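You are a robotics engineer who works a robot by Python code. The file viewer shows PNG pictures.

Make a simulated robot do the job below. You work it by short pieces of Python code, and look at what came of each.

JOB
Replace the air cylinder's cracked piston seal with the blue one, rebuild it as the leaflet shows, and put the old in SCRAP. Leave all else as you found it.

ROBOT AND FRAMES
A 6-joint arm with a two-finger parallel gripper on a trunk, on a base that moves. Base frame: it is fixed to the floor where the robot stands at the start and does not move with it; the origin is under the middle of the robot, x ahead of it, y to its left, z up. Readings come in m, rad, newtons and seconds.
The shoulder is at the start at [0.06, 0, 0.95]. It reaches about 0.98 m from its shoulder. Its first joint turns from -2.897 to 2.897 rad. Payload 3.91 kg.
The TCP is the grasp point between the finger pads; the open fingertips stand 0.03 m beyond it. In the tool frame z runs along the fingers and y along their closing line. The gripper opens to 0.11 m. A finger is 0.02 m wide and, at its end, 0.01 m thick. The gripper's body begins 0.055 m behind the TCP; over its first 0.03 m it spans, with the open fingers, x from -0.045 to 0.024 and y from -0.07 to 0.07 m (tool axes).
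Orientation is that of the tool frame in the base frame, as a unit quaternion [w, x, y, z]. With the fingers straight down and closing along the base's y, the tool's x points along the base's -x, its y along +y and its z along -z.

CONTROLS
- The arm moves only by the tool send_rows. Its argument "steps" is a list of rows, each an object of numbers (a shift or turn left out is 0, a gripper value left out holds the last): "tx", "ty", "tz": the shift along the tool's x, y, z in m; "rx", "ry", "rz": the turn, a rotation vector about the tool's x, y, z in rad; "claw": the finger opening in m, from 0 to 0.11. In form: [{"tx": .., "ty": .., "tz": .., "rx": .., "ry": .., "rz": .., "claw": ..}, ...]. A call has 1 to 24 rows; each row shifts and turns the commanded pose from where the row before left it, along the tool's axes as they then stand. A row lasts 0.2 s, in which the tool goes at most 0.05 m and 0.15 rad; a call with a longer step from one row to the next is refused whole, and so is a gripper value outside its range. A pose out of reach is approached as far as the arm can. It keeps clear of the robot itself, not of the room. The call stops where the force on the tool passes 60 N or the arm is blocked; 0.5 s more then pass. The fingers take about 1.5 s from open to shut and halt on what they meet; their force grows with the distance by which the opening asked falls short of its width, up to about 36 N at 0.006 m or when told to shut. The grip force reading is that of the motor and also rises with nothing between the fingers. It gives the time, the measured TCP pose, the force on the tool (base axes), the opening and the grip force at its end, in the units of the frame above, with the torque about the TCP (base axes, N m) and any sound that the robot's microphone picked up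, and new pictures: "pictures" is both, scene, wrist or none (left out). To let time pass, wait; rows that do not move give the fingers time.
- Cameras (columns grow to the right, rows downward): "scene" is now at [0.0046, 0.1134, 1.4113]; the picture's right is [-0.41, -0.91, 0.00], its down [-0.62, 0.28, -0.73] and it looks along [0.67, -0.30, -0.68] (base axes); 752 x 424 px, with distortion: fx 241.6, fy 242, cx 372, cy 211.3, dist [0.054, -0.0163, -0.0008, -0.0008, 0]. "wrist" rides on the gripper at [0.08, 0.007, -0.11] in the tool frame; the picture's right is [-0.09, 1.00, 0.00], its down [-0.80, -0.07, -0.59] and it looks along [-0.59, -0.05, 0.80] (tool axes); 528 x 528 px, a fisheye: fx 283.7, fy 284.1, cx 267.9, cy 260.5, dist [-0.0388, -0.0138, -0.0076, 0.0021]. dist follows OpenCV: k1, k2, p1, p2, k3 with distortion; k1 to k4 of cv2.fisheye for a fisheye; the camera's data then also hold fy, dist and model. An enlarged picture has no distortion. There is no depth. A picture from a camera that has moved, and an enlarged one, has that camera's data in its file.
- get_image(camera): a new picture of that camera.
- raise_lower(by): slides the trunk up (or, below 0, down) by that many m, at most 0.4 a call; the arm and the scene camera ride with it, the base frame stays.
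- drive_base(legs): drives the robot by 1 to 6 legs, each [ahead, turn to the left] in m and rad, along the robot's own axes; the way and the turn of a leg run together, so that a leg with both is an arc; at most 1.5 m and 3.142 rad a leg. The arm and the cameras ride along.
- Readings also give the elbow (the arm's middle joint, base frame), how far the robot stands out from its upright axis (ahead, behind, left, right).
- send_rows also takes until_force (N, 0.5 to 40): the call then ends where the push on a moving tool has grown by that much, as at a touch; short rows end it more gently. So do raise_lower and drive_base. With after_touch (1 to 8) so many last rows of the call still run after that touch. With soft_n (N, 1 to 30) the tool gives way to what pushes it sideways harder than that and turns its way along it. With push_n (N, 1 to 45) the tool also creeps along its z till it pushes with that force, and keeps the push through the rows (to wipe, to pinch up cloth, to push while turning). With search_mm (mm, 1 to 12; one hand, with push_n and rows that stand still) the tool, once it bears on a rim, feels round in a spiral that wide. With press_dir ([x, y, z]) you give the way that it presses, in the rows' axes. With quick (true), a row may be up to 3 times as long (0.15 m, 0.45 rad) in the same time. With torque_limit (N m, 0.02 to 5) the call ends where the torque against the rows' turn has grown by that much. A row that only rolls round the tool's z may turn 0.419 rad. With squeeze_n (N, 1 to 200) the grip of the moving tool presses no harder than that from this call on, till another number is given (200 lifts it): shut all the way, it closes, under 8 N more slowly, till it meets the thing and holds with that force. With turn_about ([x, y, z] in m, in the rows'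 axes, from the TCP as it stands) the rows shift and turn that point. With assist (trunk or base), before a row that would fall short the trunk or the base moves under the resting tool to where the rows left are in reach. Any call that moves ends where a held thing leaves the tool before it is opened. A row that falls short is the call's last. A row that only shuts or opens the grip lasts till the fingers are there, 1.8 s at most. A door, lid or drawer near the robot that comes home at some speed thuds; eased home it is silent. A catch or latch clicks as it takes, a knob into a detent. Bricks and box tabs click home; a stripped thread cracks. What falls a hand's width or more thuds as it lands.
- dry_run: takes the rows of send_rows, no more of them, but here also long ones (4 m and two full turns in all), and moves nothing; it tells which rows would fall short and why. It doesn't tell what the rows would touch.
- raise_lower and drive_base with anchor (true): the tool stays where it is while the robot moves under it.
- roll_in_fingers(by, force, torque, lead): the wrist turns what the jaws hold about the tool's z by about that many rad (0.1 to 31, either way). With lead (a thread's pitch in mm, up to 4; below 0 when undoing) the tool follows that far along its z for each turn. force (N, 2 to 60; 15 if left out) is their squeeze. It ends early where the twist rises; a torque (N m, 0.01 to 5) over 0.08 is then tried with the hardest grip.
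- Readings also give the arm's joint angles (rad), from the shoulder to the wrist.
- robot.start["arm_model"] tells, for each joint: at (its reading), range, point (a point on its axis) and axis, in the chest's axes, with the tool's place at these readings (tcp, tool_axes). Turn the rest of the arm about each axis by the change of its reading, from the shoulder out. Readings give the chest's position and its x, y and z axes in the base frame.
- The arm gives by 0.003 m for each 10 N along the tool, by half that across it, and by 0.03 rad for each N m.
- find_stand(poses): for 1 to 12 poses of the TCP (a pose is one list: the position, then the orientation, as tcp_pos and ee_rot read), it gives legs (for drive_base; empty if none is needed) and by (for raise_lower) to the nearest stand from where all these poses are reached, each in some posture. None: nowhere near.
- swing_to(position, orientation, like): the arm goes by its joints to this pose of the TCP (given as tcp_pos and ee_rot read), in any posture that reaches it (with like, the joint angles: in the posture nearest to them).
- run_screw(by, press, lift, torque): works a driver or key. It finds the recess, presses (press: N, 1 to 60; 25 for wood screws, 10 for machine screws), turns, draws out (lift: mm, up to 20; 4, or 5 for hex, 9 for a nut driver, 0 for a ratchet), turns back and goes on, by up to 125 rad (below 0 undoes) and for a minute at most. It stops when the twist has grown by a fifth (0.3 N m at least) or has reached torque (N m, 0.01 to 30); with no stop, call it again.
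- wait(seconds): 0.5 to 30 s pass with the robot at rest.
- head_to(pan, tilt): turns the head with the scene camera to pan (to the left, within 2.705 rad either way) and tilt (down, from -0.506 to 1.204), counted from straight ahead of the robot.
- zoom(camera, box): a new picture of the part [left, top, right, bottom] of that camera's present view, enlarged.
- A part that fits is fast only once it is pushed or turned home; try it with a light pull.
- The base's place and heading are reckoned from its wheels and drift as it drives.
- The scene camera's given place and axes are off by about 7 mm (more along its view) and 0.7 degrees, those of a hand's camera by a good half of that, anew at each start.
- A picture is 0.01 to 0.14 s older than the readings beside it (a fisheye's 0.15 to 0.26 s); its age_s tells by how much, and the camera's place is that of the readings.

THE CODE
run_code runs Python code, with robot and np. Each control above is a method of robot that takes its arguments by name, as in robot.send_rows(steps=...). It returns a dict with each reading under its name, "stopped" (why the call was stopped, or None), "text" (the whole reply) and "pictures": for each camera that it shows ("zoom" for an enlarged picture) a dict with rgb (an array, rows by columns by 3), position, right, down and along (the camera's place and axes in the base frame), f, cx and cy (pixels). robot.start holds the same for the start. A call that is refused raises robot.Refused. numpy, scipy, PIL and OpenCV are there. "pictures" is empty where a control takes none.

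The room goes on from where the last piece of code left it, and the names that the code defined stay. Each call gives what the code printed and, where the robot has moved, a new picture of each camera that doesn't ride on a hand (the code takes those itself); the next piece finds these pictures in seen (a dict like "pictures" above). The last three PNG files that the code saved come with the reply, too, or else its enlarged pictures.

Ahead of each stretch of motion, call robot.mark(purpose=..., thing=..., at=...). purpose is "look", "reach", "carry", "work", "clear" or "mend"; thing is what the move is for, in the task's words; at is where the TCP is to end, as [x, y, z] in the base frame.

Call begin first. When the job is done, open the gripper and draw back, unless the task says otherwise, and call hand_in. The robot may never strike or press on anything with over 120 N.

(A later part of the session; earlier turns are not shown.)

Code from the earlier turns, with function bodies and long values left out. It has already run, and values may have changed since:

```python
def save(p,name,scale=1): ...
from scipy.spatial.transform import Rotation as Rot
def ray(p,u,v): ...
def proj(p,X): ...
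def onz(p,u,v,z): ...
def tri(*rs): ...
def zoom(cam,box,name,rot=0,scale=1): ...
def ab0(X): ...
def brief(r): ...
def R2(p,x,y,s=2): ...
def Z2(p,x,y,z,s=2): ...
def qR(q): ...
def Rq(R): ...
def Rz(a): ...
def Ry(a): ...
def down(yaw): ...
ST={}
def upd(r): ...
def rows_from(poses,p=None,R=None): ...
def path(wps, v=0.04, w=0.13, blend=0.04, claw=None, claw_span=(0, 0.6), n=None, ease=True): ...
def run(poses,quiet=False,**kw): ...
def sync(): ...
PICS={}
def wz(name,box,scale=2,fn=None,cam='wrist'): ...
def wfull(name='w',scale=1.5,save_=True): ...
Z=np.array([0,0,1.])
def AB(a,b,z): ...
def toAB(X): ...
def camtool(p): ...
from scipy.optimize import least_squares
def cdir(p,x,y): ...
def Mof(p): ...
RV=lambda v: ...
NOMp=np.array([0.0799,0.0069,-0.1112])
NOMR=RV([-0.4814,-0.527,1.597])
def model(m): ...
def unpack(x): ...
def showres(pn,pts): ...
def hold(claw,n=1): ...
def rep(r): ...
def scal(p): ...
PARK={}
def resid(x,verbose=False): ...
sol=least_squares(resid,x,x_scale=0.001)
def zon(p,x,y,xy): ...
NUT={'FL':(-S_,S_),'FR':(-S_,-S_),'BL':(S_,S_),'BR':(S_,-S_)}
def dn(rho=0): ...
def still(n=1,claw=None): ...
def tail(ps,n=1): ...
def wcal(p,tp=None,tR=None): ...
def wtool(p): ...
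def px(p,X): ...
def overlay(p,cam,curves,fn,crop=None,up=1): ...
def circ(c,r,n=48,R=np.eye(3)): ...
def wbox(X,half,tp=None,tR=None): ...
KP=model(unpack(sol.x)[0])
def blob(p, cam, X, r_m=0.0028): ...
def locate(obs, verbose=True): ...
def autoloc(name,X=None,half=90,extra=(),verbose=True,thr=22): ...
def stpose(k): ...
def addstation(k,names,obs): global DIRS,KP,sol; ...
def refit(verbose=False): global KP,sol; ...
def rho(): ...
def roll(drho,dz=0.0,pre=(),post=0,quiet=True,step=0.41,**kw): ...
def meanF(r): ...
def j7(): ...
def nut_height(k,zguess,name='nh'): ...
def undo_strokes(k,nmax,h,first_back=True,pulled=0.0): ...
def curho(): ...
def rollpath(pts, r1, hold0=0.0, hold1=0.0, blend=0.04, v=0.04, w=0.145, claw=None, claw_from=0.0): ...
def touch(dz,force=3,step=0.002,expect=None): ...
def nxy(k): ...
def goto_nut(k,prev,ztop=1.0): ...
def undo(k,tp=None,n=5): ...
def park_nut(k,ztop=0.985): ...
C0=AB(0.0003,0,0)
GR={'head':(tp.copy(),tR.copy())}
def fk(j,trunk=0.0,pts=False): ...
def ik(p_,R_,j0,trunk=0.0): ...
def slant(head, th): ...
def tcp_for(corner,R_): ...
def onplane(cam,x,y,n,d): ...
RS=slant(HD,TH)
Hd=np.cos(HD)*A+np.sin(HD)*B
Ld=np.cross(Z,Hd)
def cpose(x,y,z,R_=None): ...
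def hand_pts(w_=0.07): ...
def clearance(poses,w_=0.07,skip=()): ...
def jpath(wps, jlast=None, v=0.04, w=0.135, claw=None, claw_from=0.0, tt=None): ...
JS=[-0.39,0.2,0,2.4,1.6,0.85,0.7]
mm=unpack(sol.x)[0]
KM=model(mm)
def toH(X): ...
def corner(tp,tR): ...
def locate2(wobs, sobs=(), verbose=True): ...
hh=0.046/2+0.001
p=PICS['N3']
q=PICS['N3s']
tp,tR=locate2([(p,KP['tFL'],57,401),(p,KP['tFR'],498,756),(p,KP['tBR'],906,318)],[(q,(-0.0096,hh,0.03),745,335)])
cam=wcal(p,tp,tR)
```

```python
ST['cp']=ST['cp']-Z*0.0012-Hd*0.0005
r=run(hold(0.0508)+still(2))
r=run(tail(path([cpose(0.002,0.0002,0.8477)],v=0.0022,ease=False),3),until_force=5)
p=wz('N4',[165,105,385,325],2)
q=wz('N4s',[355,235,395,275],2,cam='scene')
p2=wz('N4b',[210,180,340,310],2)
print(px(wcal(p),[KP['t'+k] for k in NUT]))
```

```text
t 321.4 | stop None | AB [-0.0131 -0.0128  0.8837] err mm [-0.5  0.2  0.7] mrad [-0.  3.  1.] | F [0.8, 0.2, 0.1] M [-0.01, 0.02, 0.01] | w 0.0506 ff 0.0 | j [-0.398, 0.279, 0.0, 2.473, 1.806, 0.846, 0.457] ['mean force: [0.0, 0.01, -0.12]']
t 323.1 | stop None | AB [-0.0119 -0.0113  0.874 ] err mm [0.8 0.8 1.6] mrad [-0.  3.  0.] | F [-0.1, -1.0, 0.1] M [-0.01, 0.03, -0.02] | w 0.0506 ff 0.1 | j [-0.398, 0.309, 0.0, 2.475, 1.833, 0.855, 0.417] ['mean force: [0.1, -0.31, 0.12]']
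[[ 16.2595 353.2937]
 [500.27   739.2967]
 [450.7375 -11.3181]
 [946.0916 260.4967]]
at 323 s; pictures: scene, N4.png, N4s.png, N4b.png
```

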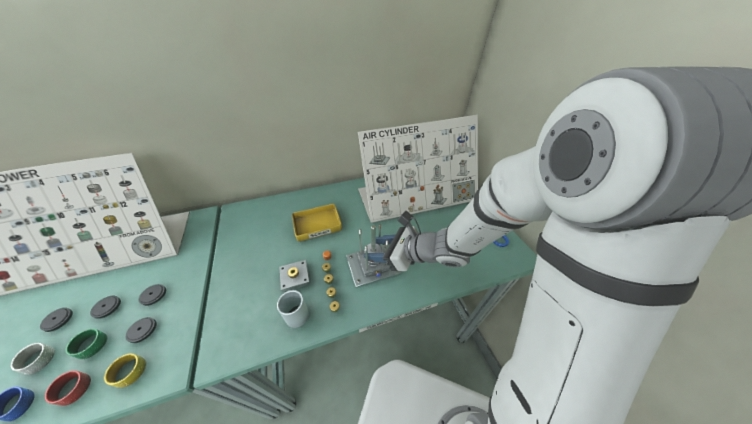

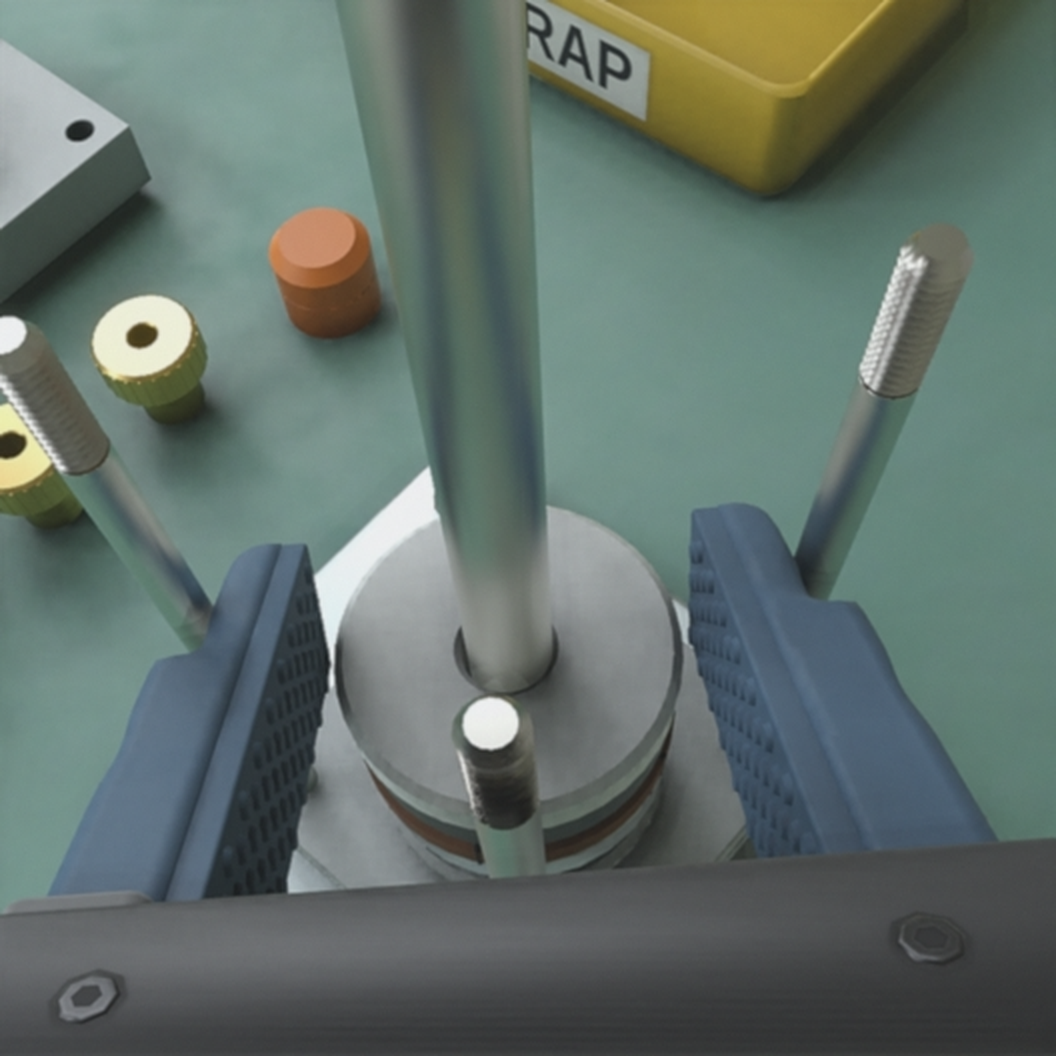

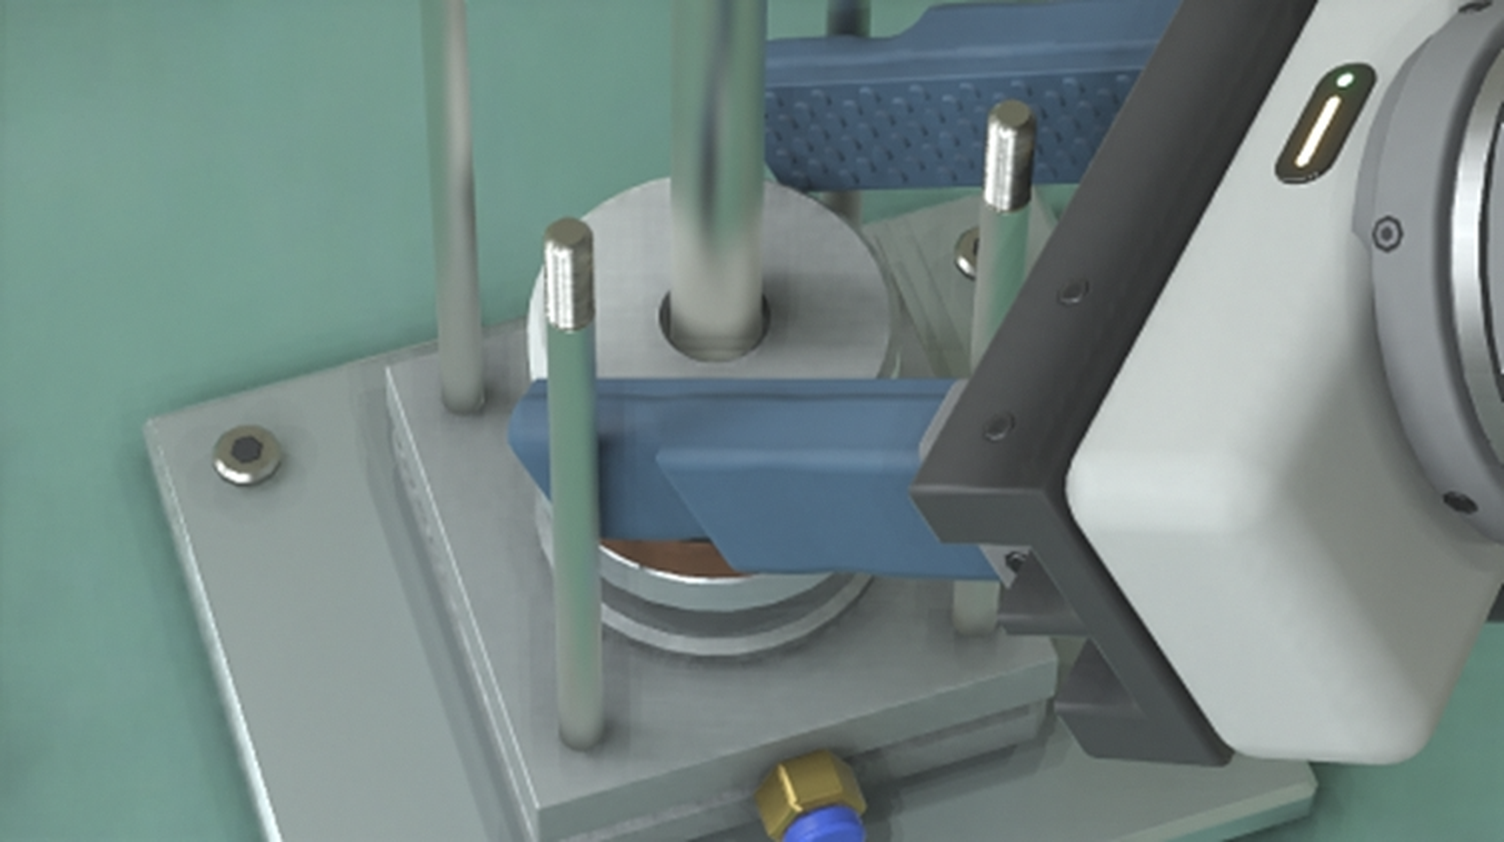

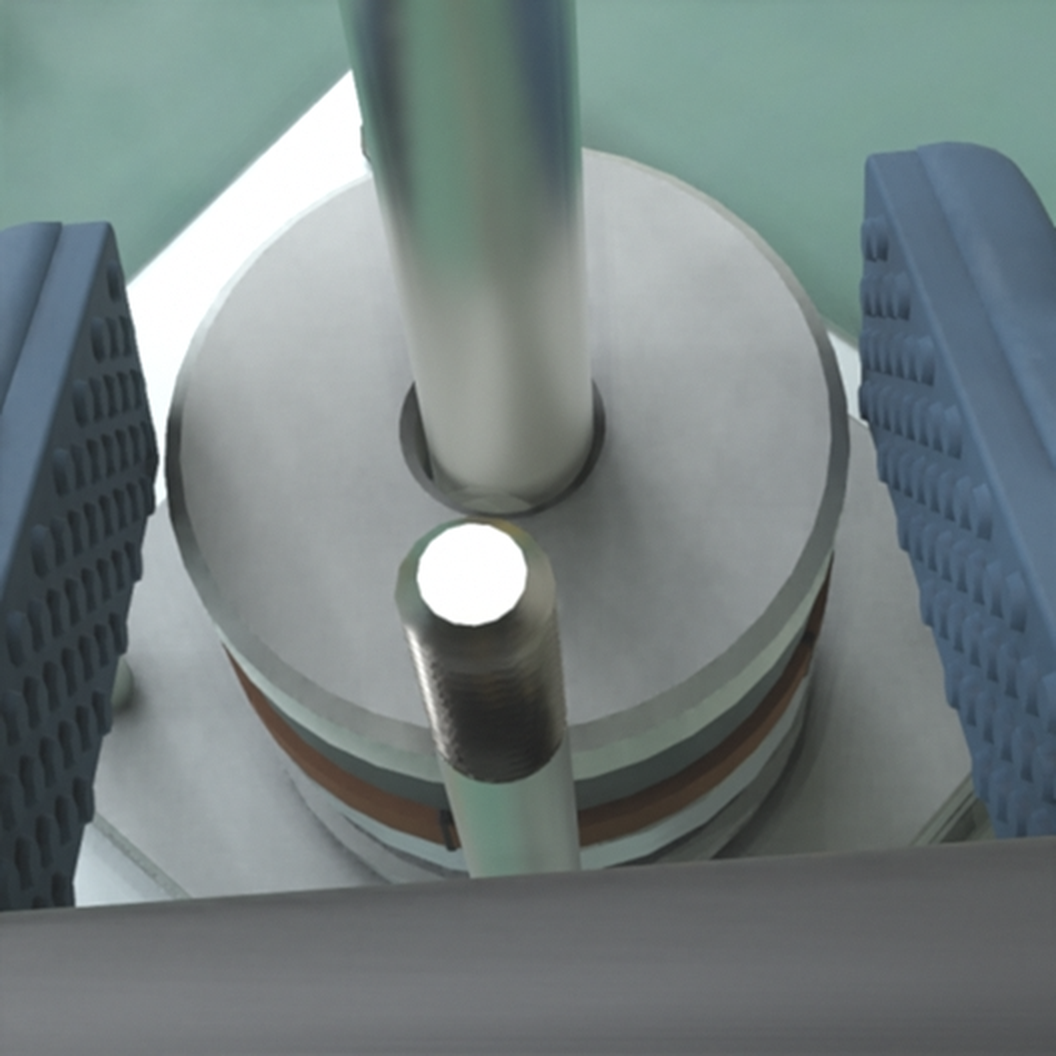

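```python
p=PICS['N4']; q=PICS['N4s']; hh=0.0508/2+0.001
tp,tR=locate2([(p,KP['tFL'],7,335),(p,KP['tFR'],490,723),(p,KP['tBR'],941,245),(PICS['N4b'],KP['tFR'],472,574)],[(q,(0.0096,-hh,0.03),537,380)])
cam=wcal(PICS['N4b'],tp,tR); print('disc hole',toH(Z2(cam,503,425,0.8543)))
```

```text
corner [0.002  0.     0.8483] true-cmd mm (fwd,left,z) [ 0.11 -0.2   0.69] rot [-1.3  2.5  1.4] | from reading [-1.3 -0.5 -0.5 -0.7 -0.3  1.2] res [-0.4  1.1  0.4 -0.1 -0.3 -0.3  0.  -0.3 -0.7  0.5]
disc hole [-0.0002  0.0003  0.8543]
at 323 s; pictures: none, as the robot has not moved
```

```python
r=run(hold(0.0)+still(4),squeeze_n=18)
GR['disc']=(ST['cp'].copy(),ST['cR'].copy())
p2=wz('N5b',[210,180,340,310],2,fn='tmp0.png')
robot.mark(purpose='work',thing='piston top disc',at=list(cpose(0.002,0,0.965)[0]))
r=run(tail(path([cpose(0.002,0.0002,0.868)],v=0.004,ease=False),2),until_force=5)
q=wz('N6s',[355,230,395,270],2,cam='scene')
p2=wz('N6b',[210,180,340,310],2)
```

```text
t 324.6 | stop None | AB [-0.0117 -0.0114  0.8737] err mm [0.9 0.7 1.3] mrad [-0.  3.  1.] | F [0.2, 0.0, 1.1] M [0.01, 0.02, 0.04] | w 0.0483 ff 16.3 | j [-0.398, 0.311, 0.0, 2.475, 1.833, 0.855, 0.417] ['mean force: [0.14, -0.01, 0.53]']
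t 326.4 | stop None | AB [-0.013  -0.0127  0.8942] err mm [-0.7 -0.1  1.5] mrad [-0.  3.  1.] | F [-0.2, 0.6, 0.1] M [0.01, 0.01, 0.02] | w 0.0483 ff 16.7 | j [-0.398, 0.251, 0.0, 2.466, 1.775, 0.84, 0.504] ['mean force: [-0.57, 0.08, -0.04]']
at 326 s; pictures: scene, tmp0.png, N6s.png, N6b.png
```

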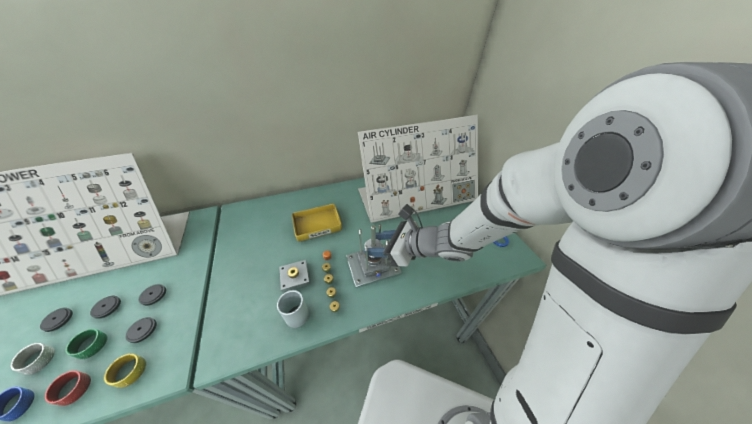

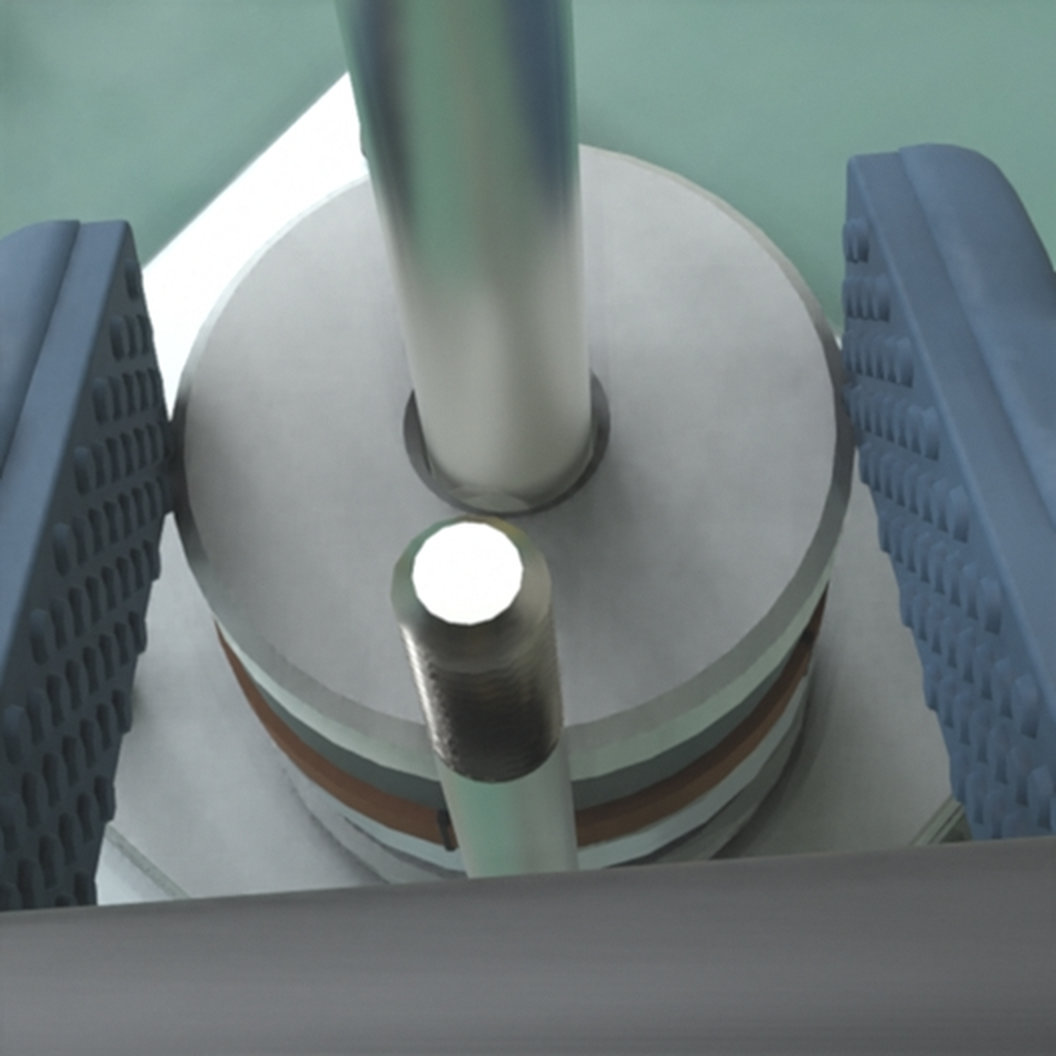

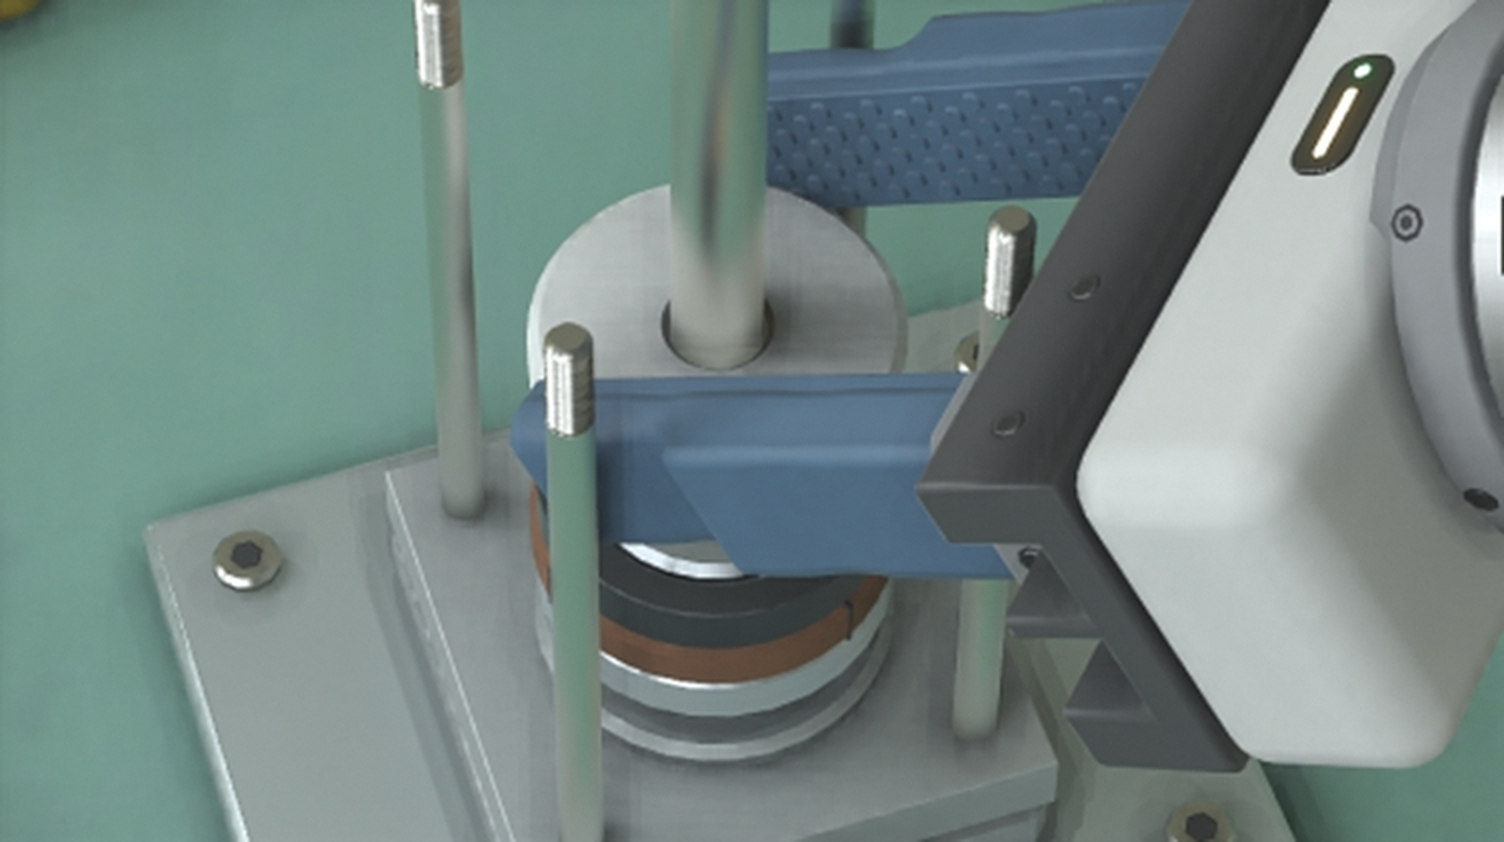

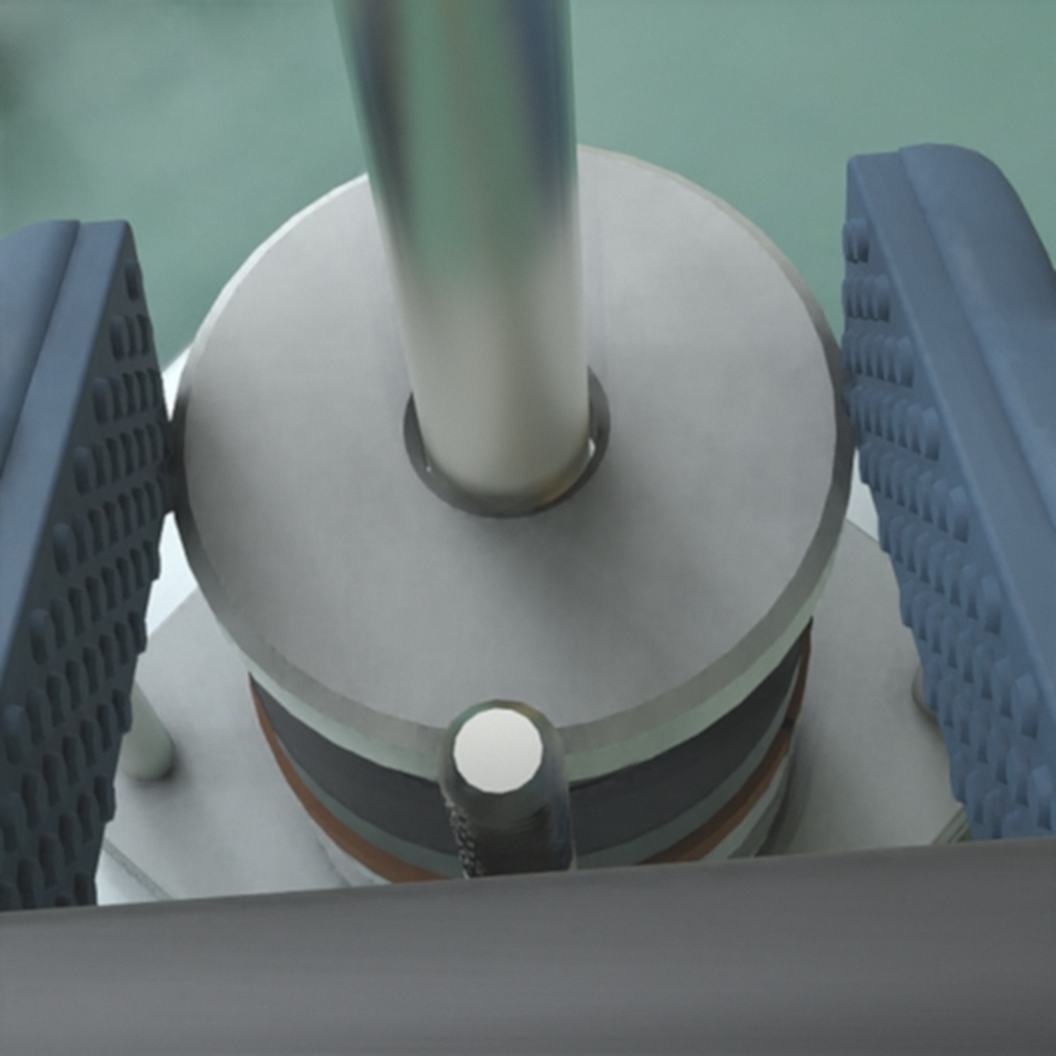

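```python
def spose(a,b,z,R_=None):
    R_=RS if R_ is None else R_
    return tcp_for(AB(a,b,z),R_),R_
ST['cp']=ST['cp']+Z*0.0008
robot.mark(purpose='carry',thing='piston top disc',at=list(spose(0.064,-0.224,0.7815)[0]))
r=run(path([cpose(0.002,0.0002,0.96)],v=0.005,ease=False),until_force=5)
q=wz('N7s',[350,205,404,280],2,cam='scene')
if not r['stopped']:
    ps=path([cpose(0.002,0,0.98),spose(0.064,-0.224,0.97),spose(0.064,-0.224,0.795)],blend=[0.01,0.08],v=0.035)
    print(clearance(ps,0.049))
    r=run(ps)
    r=touch(-0.018,force=2.5,step=0.0015); PARK['disc']=(ST['cp'].copy(),ST['cR'].copy()); print(toAB(ST['p']+ST['R']@np.array([-0.01,0,0.03])))
    p2=wz('N8b',[210,180,340,310],2)
    q=wz('N8s',[400,215,480,285],2,cam='scene')
```

```text
t 330.6 | stop None | AB [-0.0129 -0.0107  0.9851] err mm [0.  1.7 0.4] mrad [-0.  3.  1.] | F [-0.5, -0.1, -1.2] M [-0.04, 0.04, -0.02] | w 0.0483 ff 17.2 | j [-0.4, 0.028, 0.0, 2.389, 1.499, 0.819, 0.911] []
{'rod': (0.026, 0), 'table': (0.016, 13)}
t 333.8 | stop None | AB [ 0.0486 -0.2381  0.82  ] err mm [-1.4  0.4  0.3] mrad [-0.  3.  0.] | F [0.7, -0.3, 0.8] M [-0.02, 0.01, -0.04] | w 0.0483 ff 16.6 | j [0.033, 0.67, 0.0, 1.981, 1.342, 1.03, 0.579] []
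t 336.3 | stop stopped in row 10: the force on the tool changed by as much as was asked; the commanded pose now lies on the row's line, as far along as the tool got | AB [ 0.0496 -0.2367  0.807 ] err mm [0.  1.3 0. ] mrad [ 3.  0. -1.] | F [0.1, -0.8, 1.1] M [0.01, -0.01, 0.03] | w 0.0483 ff 17.0 | j [0.03, 0.695, 0.0, 1.981, 1.36, 1.023, 0.553] ["stopped in row 10: the force on the tool changed by as much as was asked; the commanded pose now lies on the row's line, as far along as the tool got"]
[ 0.0636 -0.2227  0.7823]
at 336 s; pictures: scene, N7s.png, N8b.png, N8s.png
```

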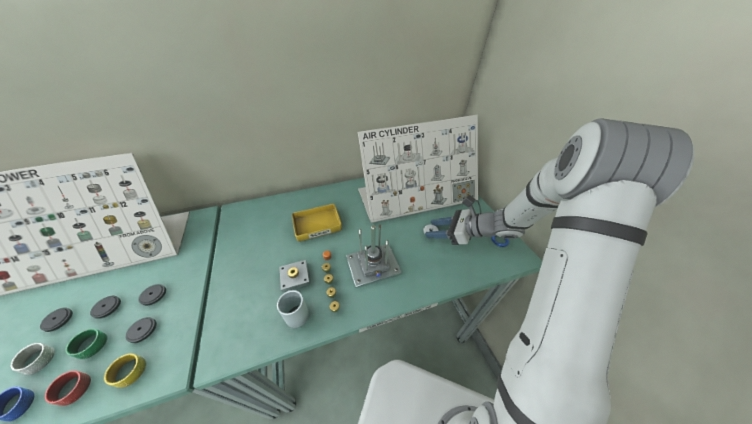

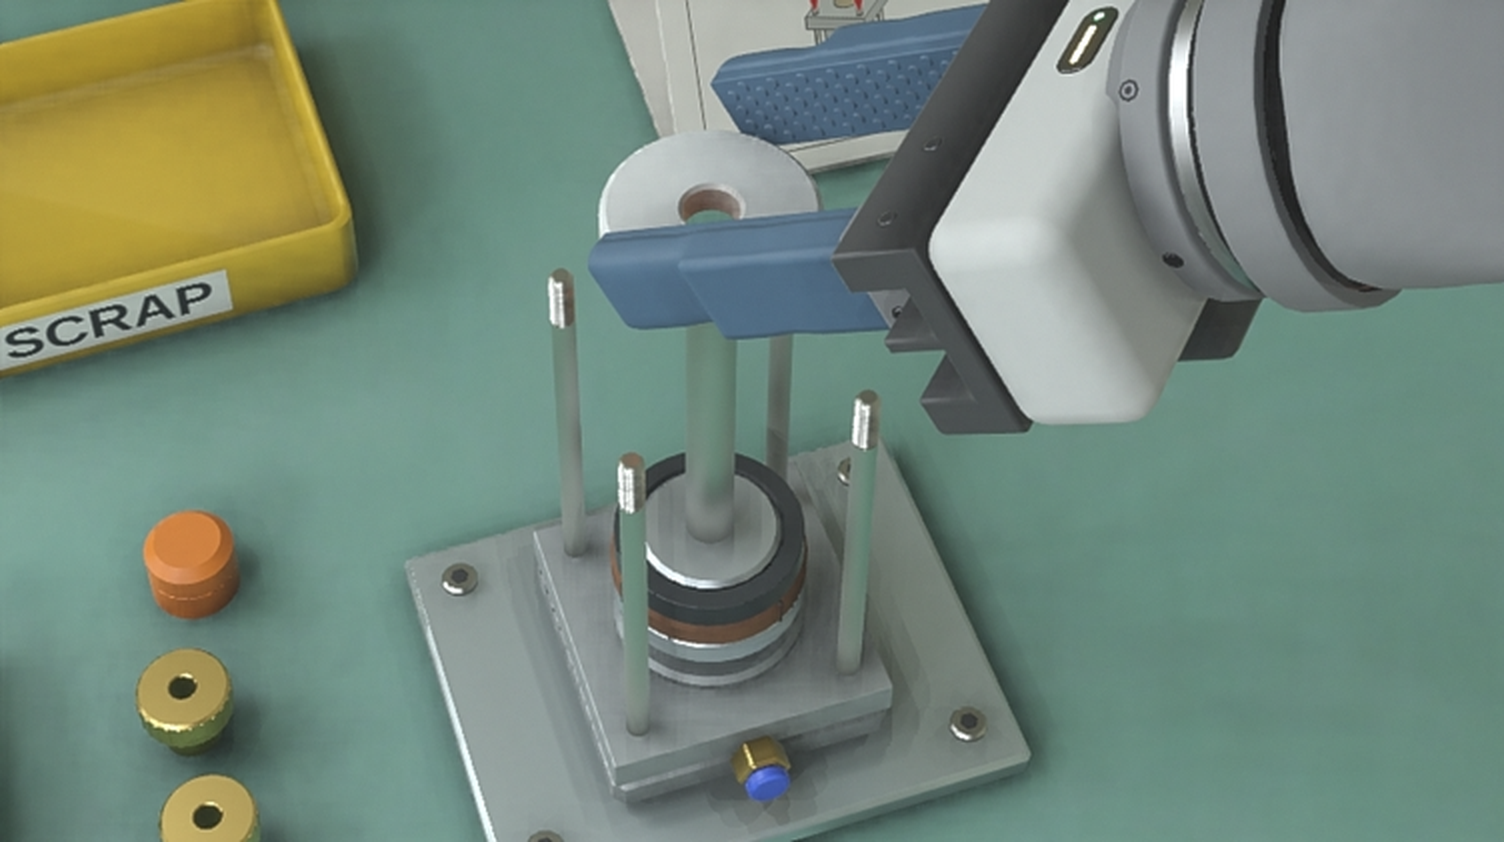

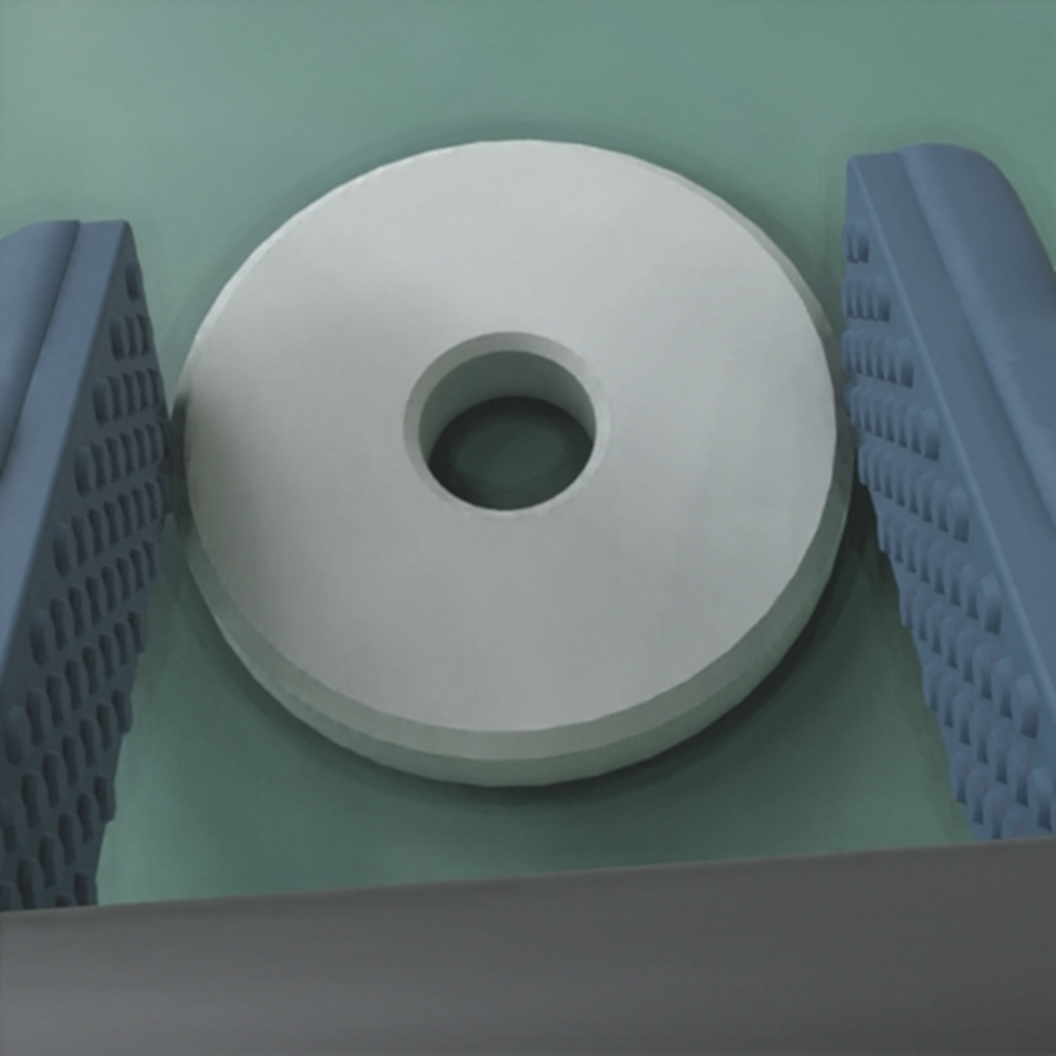

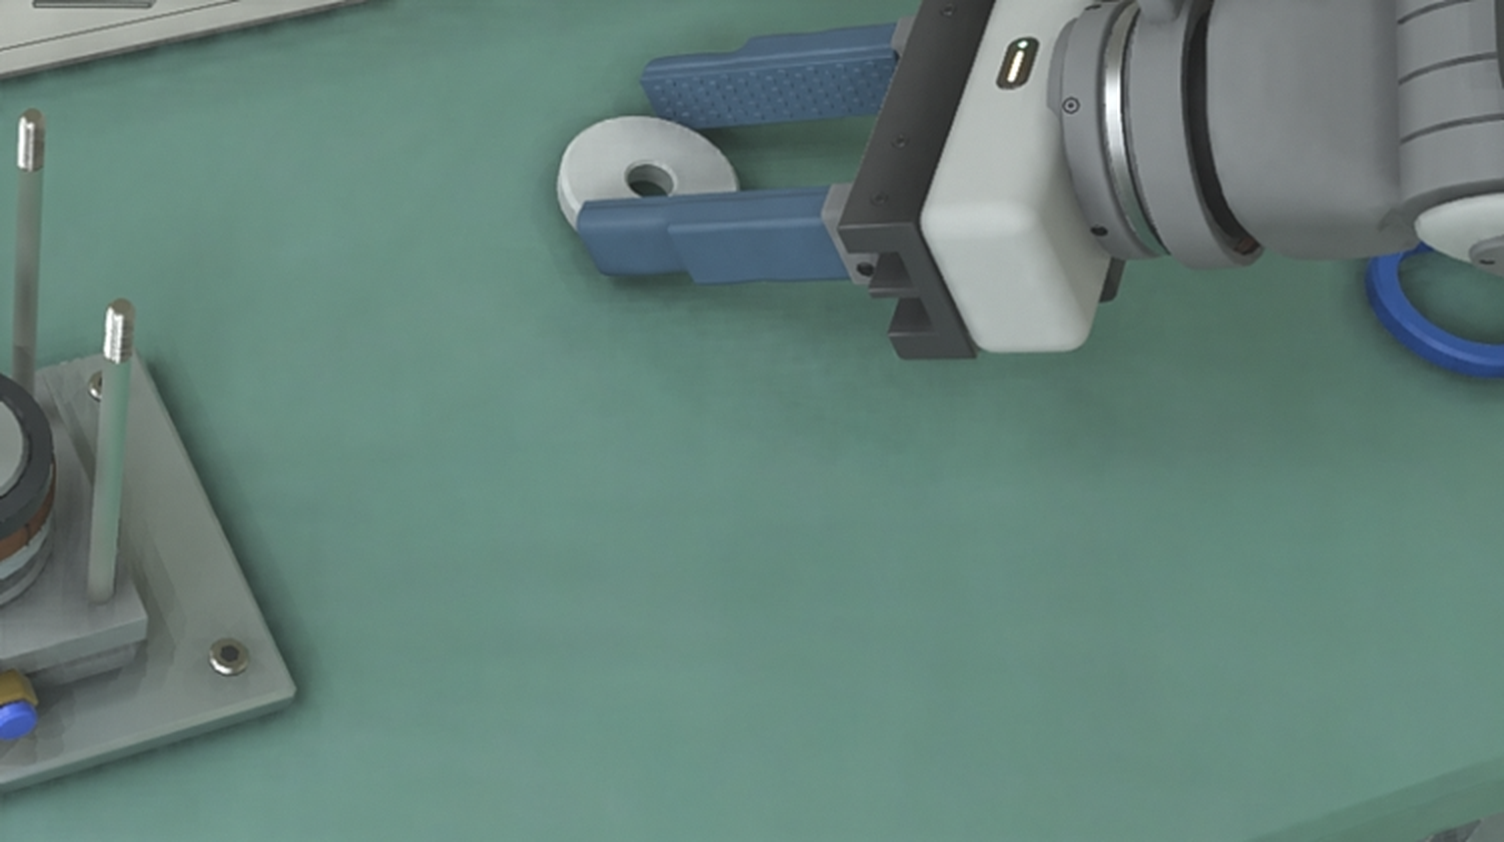

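```python
for x_,z_ in [(-0.068,0.86),(-0.068,0.85),(-0.05,0.86),(-0.03,0.86)]:
    print(x_,z_,ik(*cpose(x_,0,z_),JS)[0].round(3))
p0=ST['cp'].copy()
ps=path([(p0+Z*0.04,RS),cpose(-0.075,-0.05,0.862),cpose(-0.068,0,0.858),cpose(-0.02,0,0.853)],blend=[0.02,0.04,0.012],v=0.03)
print(clearance(ps,0.047),max(ik(q_[0],q_[1],JS)[0][3] for q_ in ps))
ps=path([(p0+Z*0.04,RS),cpose(-0.04,-0.07,0.945),cpose(-0.03,0,0.94),cpose(-0.025,0,0.855)],blend=[0.02,0.04,0.015],v=0.03)
print(clearance(ps,0.047),max(ik(q_[0],q_[1],JS)[0][3] for q_ in ps))
```

```text
-0.068 0.86 [-0.187  0.232  0.     2.547  1.624  0.929  0.436]
-0.068 0.85 [-0.187  0.264  0.     2.551  1.65   0.931  0.392]
-0.05 0.86 [-0.244  0.241  0.     2.53   1.673  0.908  0.443]
-0.03 0.86 [-0.305  0.253  0.     2.509  1.724  0.885  0.452]
{'rod': (0.0189, 11), 'tieFL': (0.0079, 11), 'tieFR': (0.018, 8), 'tieBR': (0.0077, 11), 'table': (0.0133, 0)} 2.5334006119077435
{'rod': (0.019, 10), 'tieFL': (0.0123, 14), 'tieFR': (0.0203, 11), 'tieBR': (0.0121, 14), 'table': (0.0133, 0)} 2.5052937365570567
at 336 s; pictures: none, as the robot has not moved
```

```python
robot.mark(purpose='clear',thing='piston top disc',at=list(ST['cp']+Z*0.03))
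r=run(hold(0.056),quiet=True)
robot.mark(purpose='reach',thing='black guide ring',at=list(cpose(0.002,0,0.84)[0]))
p0=ST['cp'].copy()
ps=path([(p0+Z*0.04,RS),cpose(-0.075,-0.05,0.862),cpose(-0.068,0,0.858),cpose(-0.022,0,0.853)],blend=[0.02,0.04,0.012],v=0.028,claw=0.046,claw_span=(0.25,1))
r=run(ps)
r=run(tail(path([cpose(0.002,0,0.8515)],v=0.005,ease=False),3),until_force=5)
p=wz('O1',[150,95,390,335],2)
q=wz('O1s',[355,235,395,275],2,cam='scene')
p2=wz('O1b',[210,180,340,310],2)
print(px(wcal(p),[KP['t'+k] for k in NUT]))
```

```text
t 340.6 | stop None | AB [-0.0293 -0.0272  0.8774] err mm [ 0.7  2.2 -0.3] mrad [ 4.  1. -2.] | F [-0.3, -0.6, 0.8] M [0.0, -0.02, 0.01] | w 0.0463 ff 0.0 | j [-0.333, 0.279, 0.0, 2.51, 1.772, 0.876, 0.421] []
t 342.3 | stop None | AB [-0.0114 -0.0106  0.8771] err mm [1.5 1.5 0.9] mrad [ 3.  2. -0.] | F [0.0, 0.0, -0.6] M [-0.01, 0.01, 0.02] | w 0.0463 ff 0.0 | j [-0.401, 0.3, 0.0, 2.477, 1.833, 0.852, 0.428] ['mean force: [0.14, 0.21, 0.14]']
[[114.4657 413.4967]
 [531.0554 748.0875]
 [487.2237  95.6501]
 [913.7877 333.2249]]
at 342 s; pictures: scene, O1.png, O1s.png, O1b.png
```

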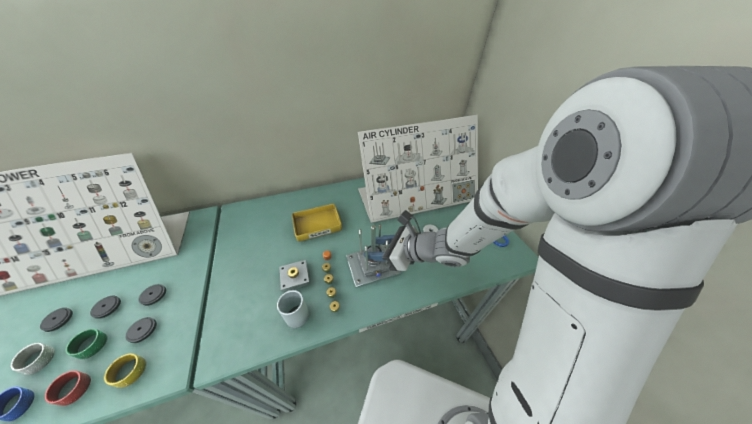

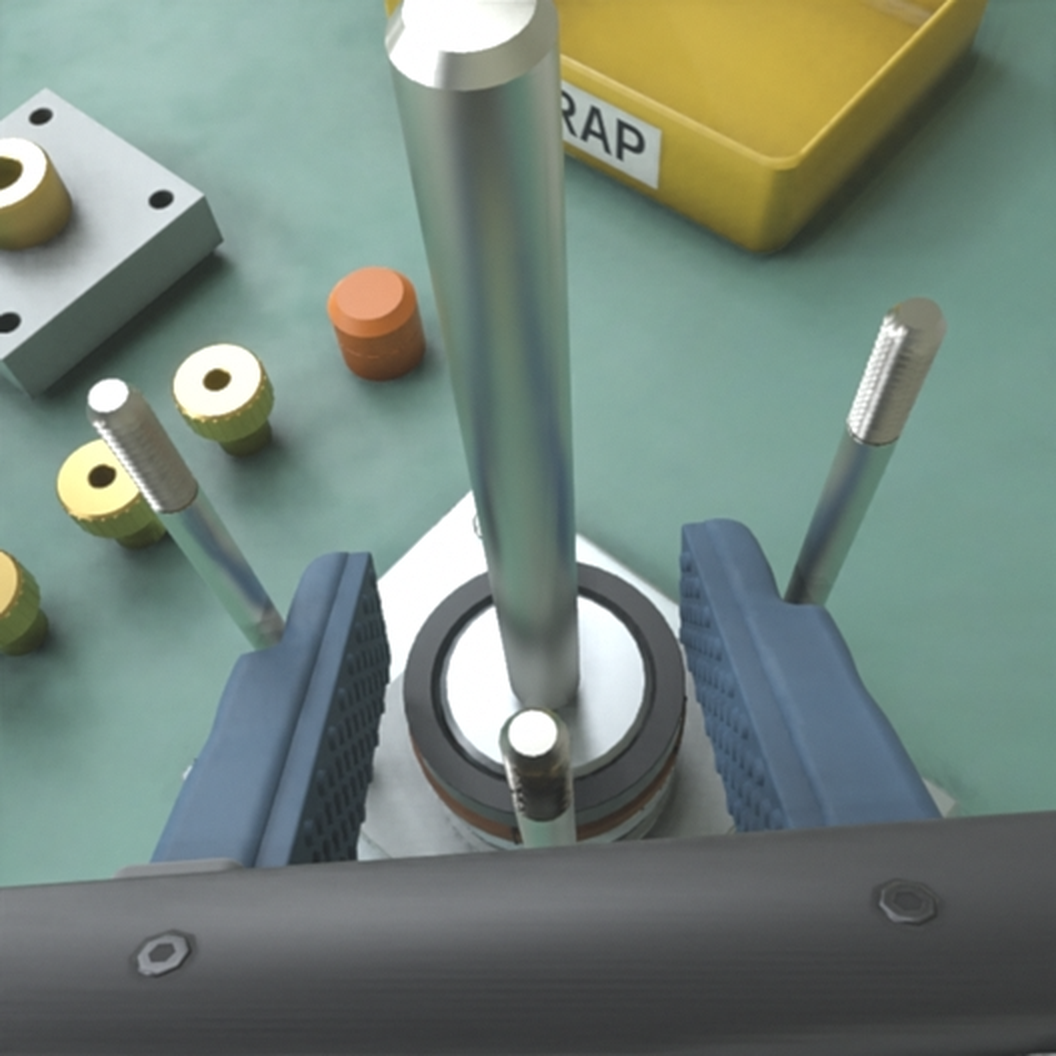

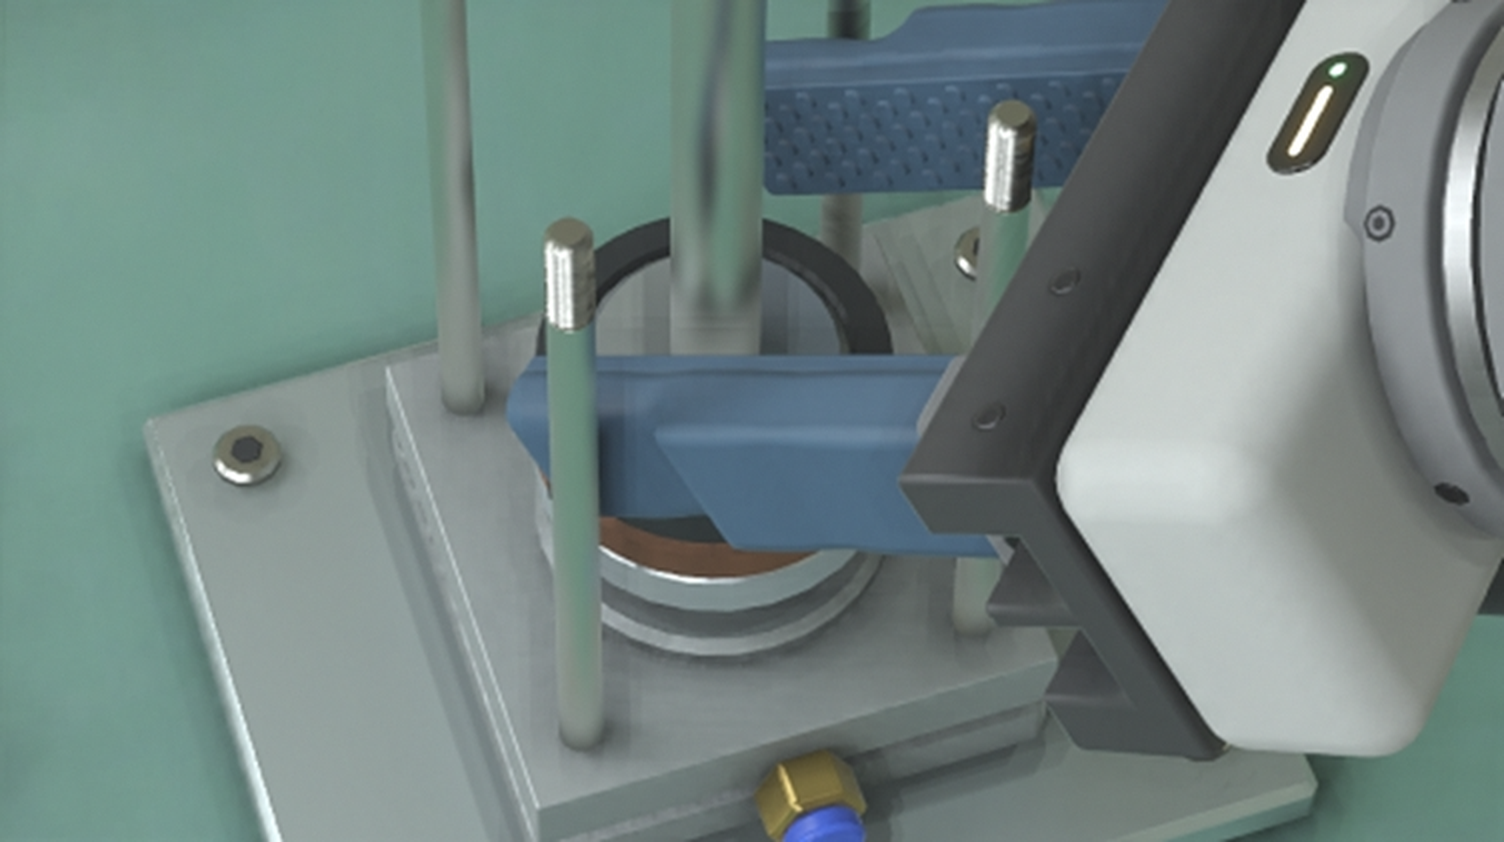

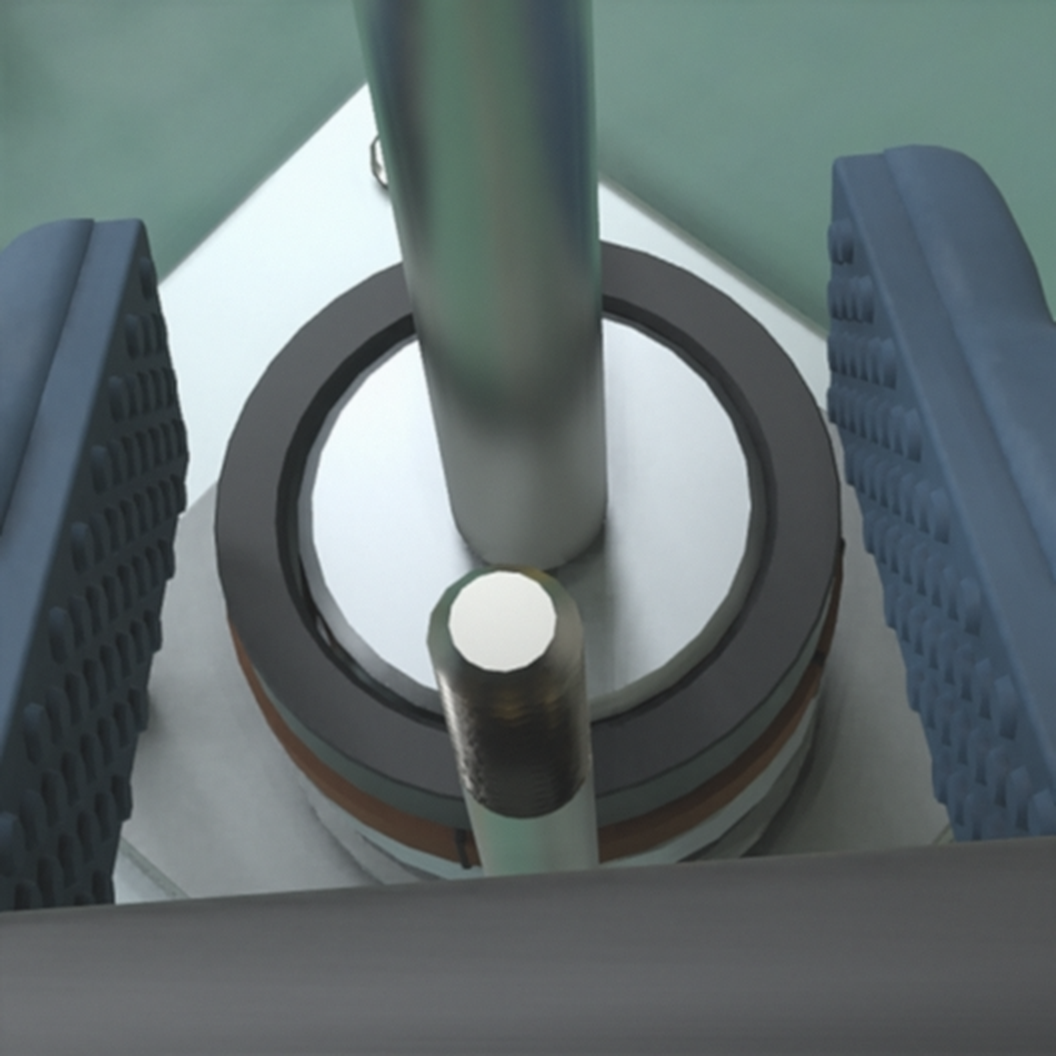

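```python
p=PICS['O1']; q=PICS['O1s']; hh=0.046/2+0.001
tp,tR=locate2([(p,KP['tFL'],110,396),(p,KP['tFR'],533,733),(p,KP['tBR'],918,317),(PICS['O1b'],KP['tFR'],503,620)],[(q,(0.0096,-hh,0.03),535,357),(q,(-0.0096,hh,0.03),770,194)])
def fitcirc(cam,pts,z,fr=toH):
    W=np.array([fr(Z2(cam,x,y,z,cam['scale']))[:2] for x,y in pts])
    s=least_squares(lambda c:np.hypot(*(W-c[:2]).T)-c[2],np.r_[W.mean(0),0.02],x_scale=0.001); return s.x,np.abs(s.fun).max()
cam=wcal(PICS['O1b'],tp,tR)
print('ring',fitcirc(cam,[(216,520),(260,360),(400,263),(602,240),(740,300),(841,490),(760,700),(600,787),(450,785),(290,700)],0.8463))
print('ring in',fitcirc(cam,[(277,520),(330,375),(412,315),(604,293),(720,360),(779,500),(700,675),(440,728),(320,650)],0.8463))
print('hub flat',fitcirc(cam,[(311,510),(350,395),(415,340),(604,318),(700,378),(751,500),(700,635),(593,698),(435,690),(345,615)],0.8463))
```

```text
corner [0.003  0.0009 0.851 ] true-cmd mm (fwd,left,z) [ 1.08  0.91 -0.46] rot [ 1.   1.9 -1.7] | from reading [-0.8  0.2 -1.3 -0.9 -0.1  0.6] res [ 0.6  0.9 -0.3 -0.2  0.1 -0.9 -0.3  0.1 -0.7 -0.2  0.3 -0.4]
ring (array([-0.0001,  0.0002,  0.0236]), np.float64(0.0006995372093384945))
ring in (array([-0.0005,  0.0002,  0.019 ]), np.float64(0.00019256934402561016))
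hub flat (array([-0.0003, -0.0001,  0.0167]), np.float64(0.00015367865114976342))
at 342 s; pictures: none, as the robot has not moved
```

```python
ST['cp']=ST['cp']+Ld*0.0007+Hd*0.0008
r=run([(*cpose(0.002,0.0001,0.851),0.0503)]+[(*cpose(0.002,0.0001,0.8505),None)]*2,quiet=True)
r=run(tail(path([cpose(0.002,0.0001,0.8403)],v=0.0022,ease=False),3),until_force=5)
p=wz('O2',[150,85,400,335],2)
q=wz('O2s',[355,235,395,275],2,cam='scene')
p2=wz('O2b',[210,180,340,310],2)
print(px(wcal(p),[KP['t'+k] for k in NUT]))
```

```text
t 345.1 | stop None | AB [-0.0116 -0.012   0.8655] err mm [0.8 0.2 0.5] mrad [ 3.  2. -0.] | F [-0.3, 0.0, 0.1] M [0.03, 0.0, -0.01] | w 0.0503 ff 0.1 | j [-0.398, 0.333, 0.0, 2.477, 1.857, 0.862, 0.384] ['mean force: [0.42, 0.05, -0.09]']
[[ 56.4499 367.9813]
 [483.9868 702.5575]
 [444.7753  53.8776]
 [884.8975 280.3357]]
at 345 s; pictures: scene, O2.png, O2s.png, O2b.png
```

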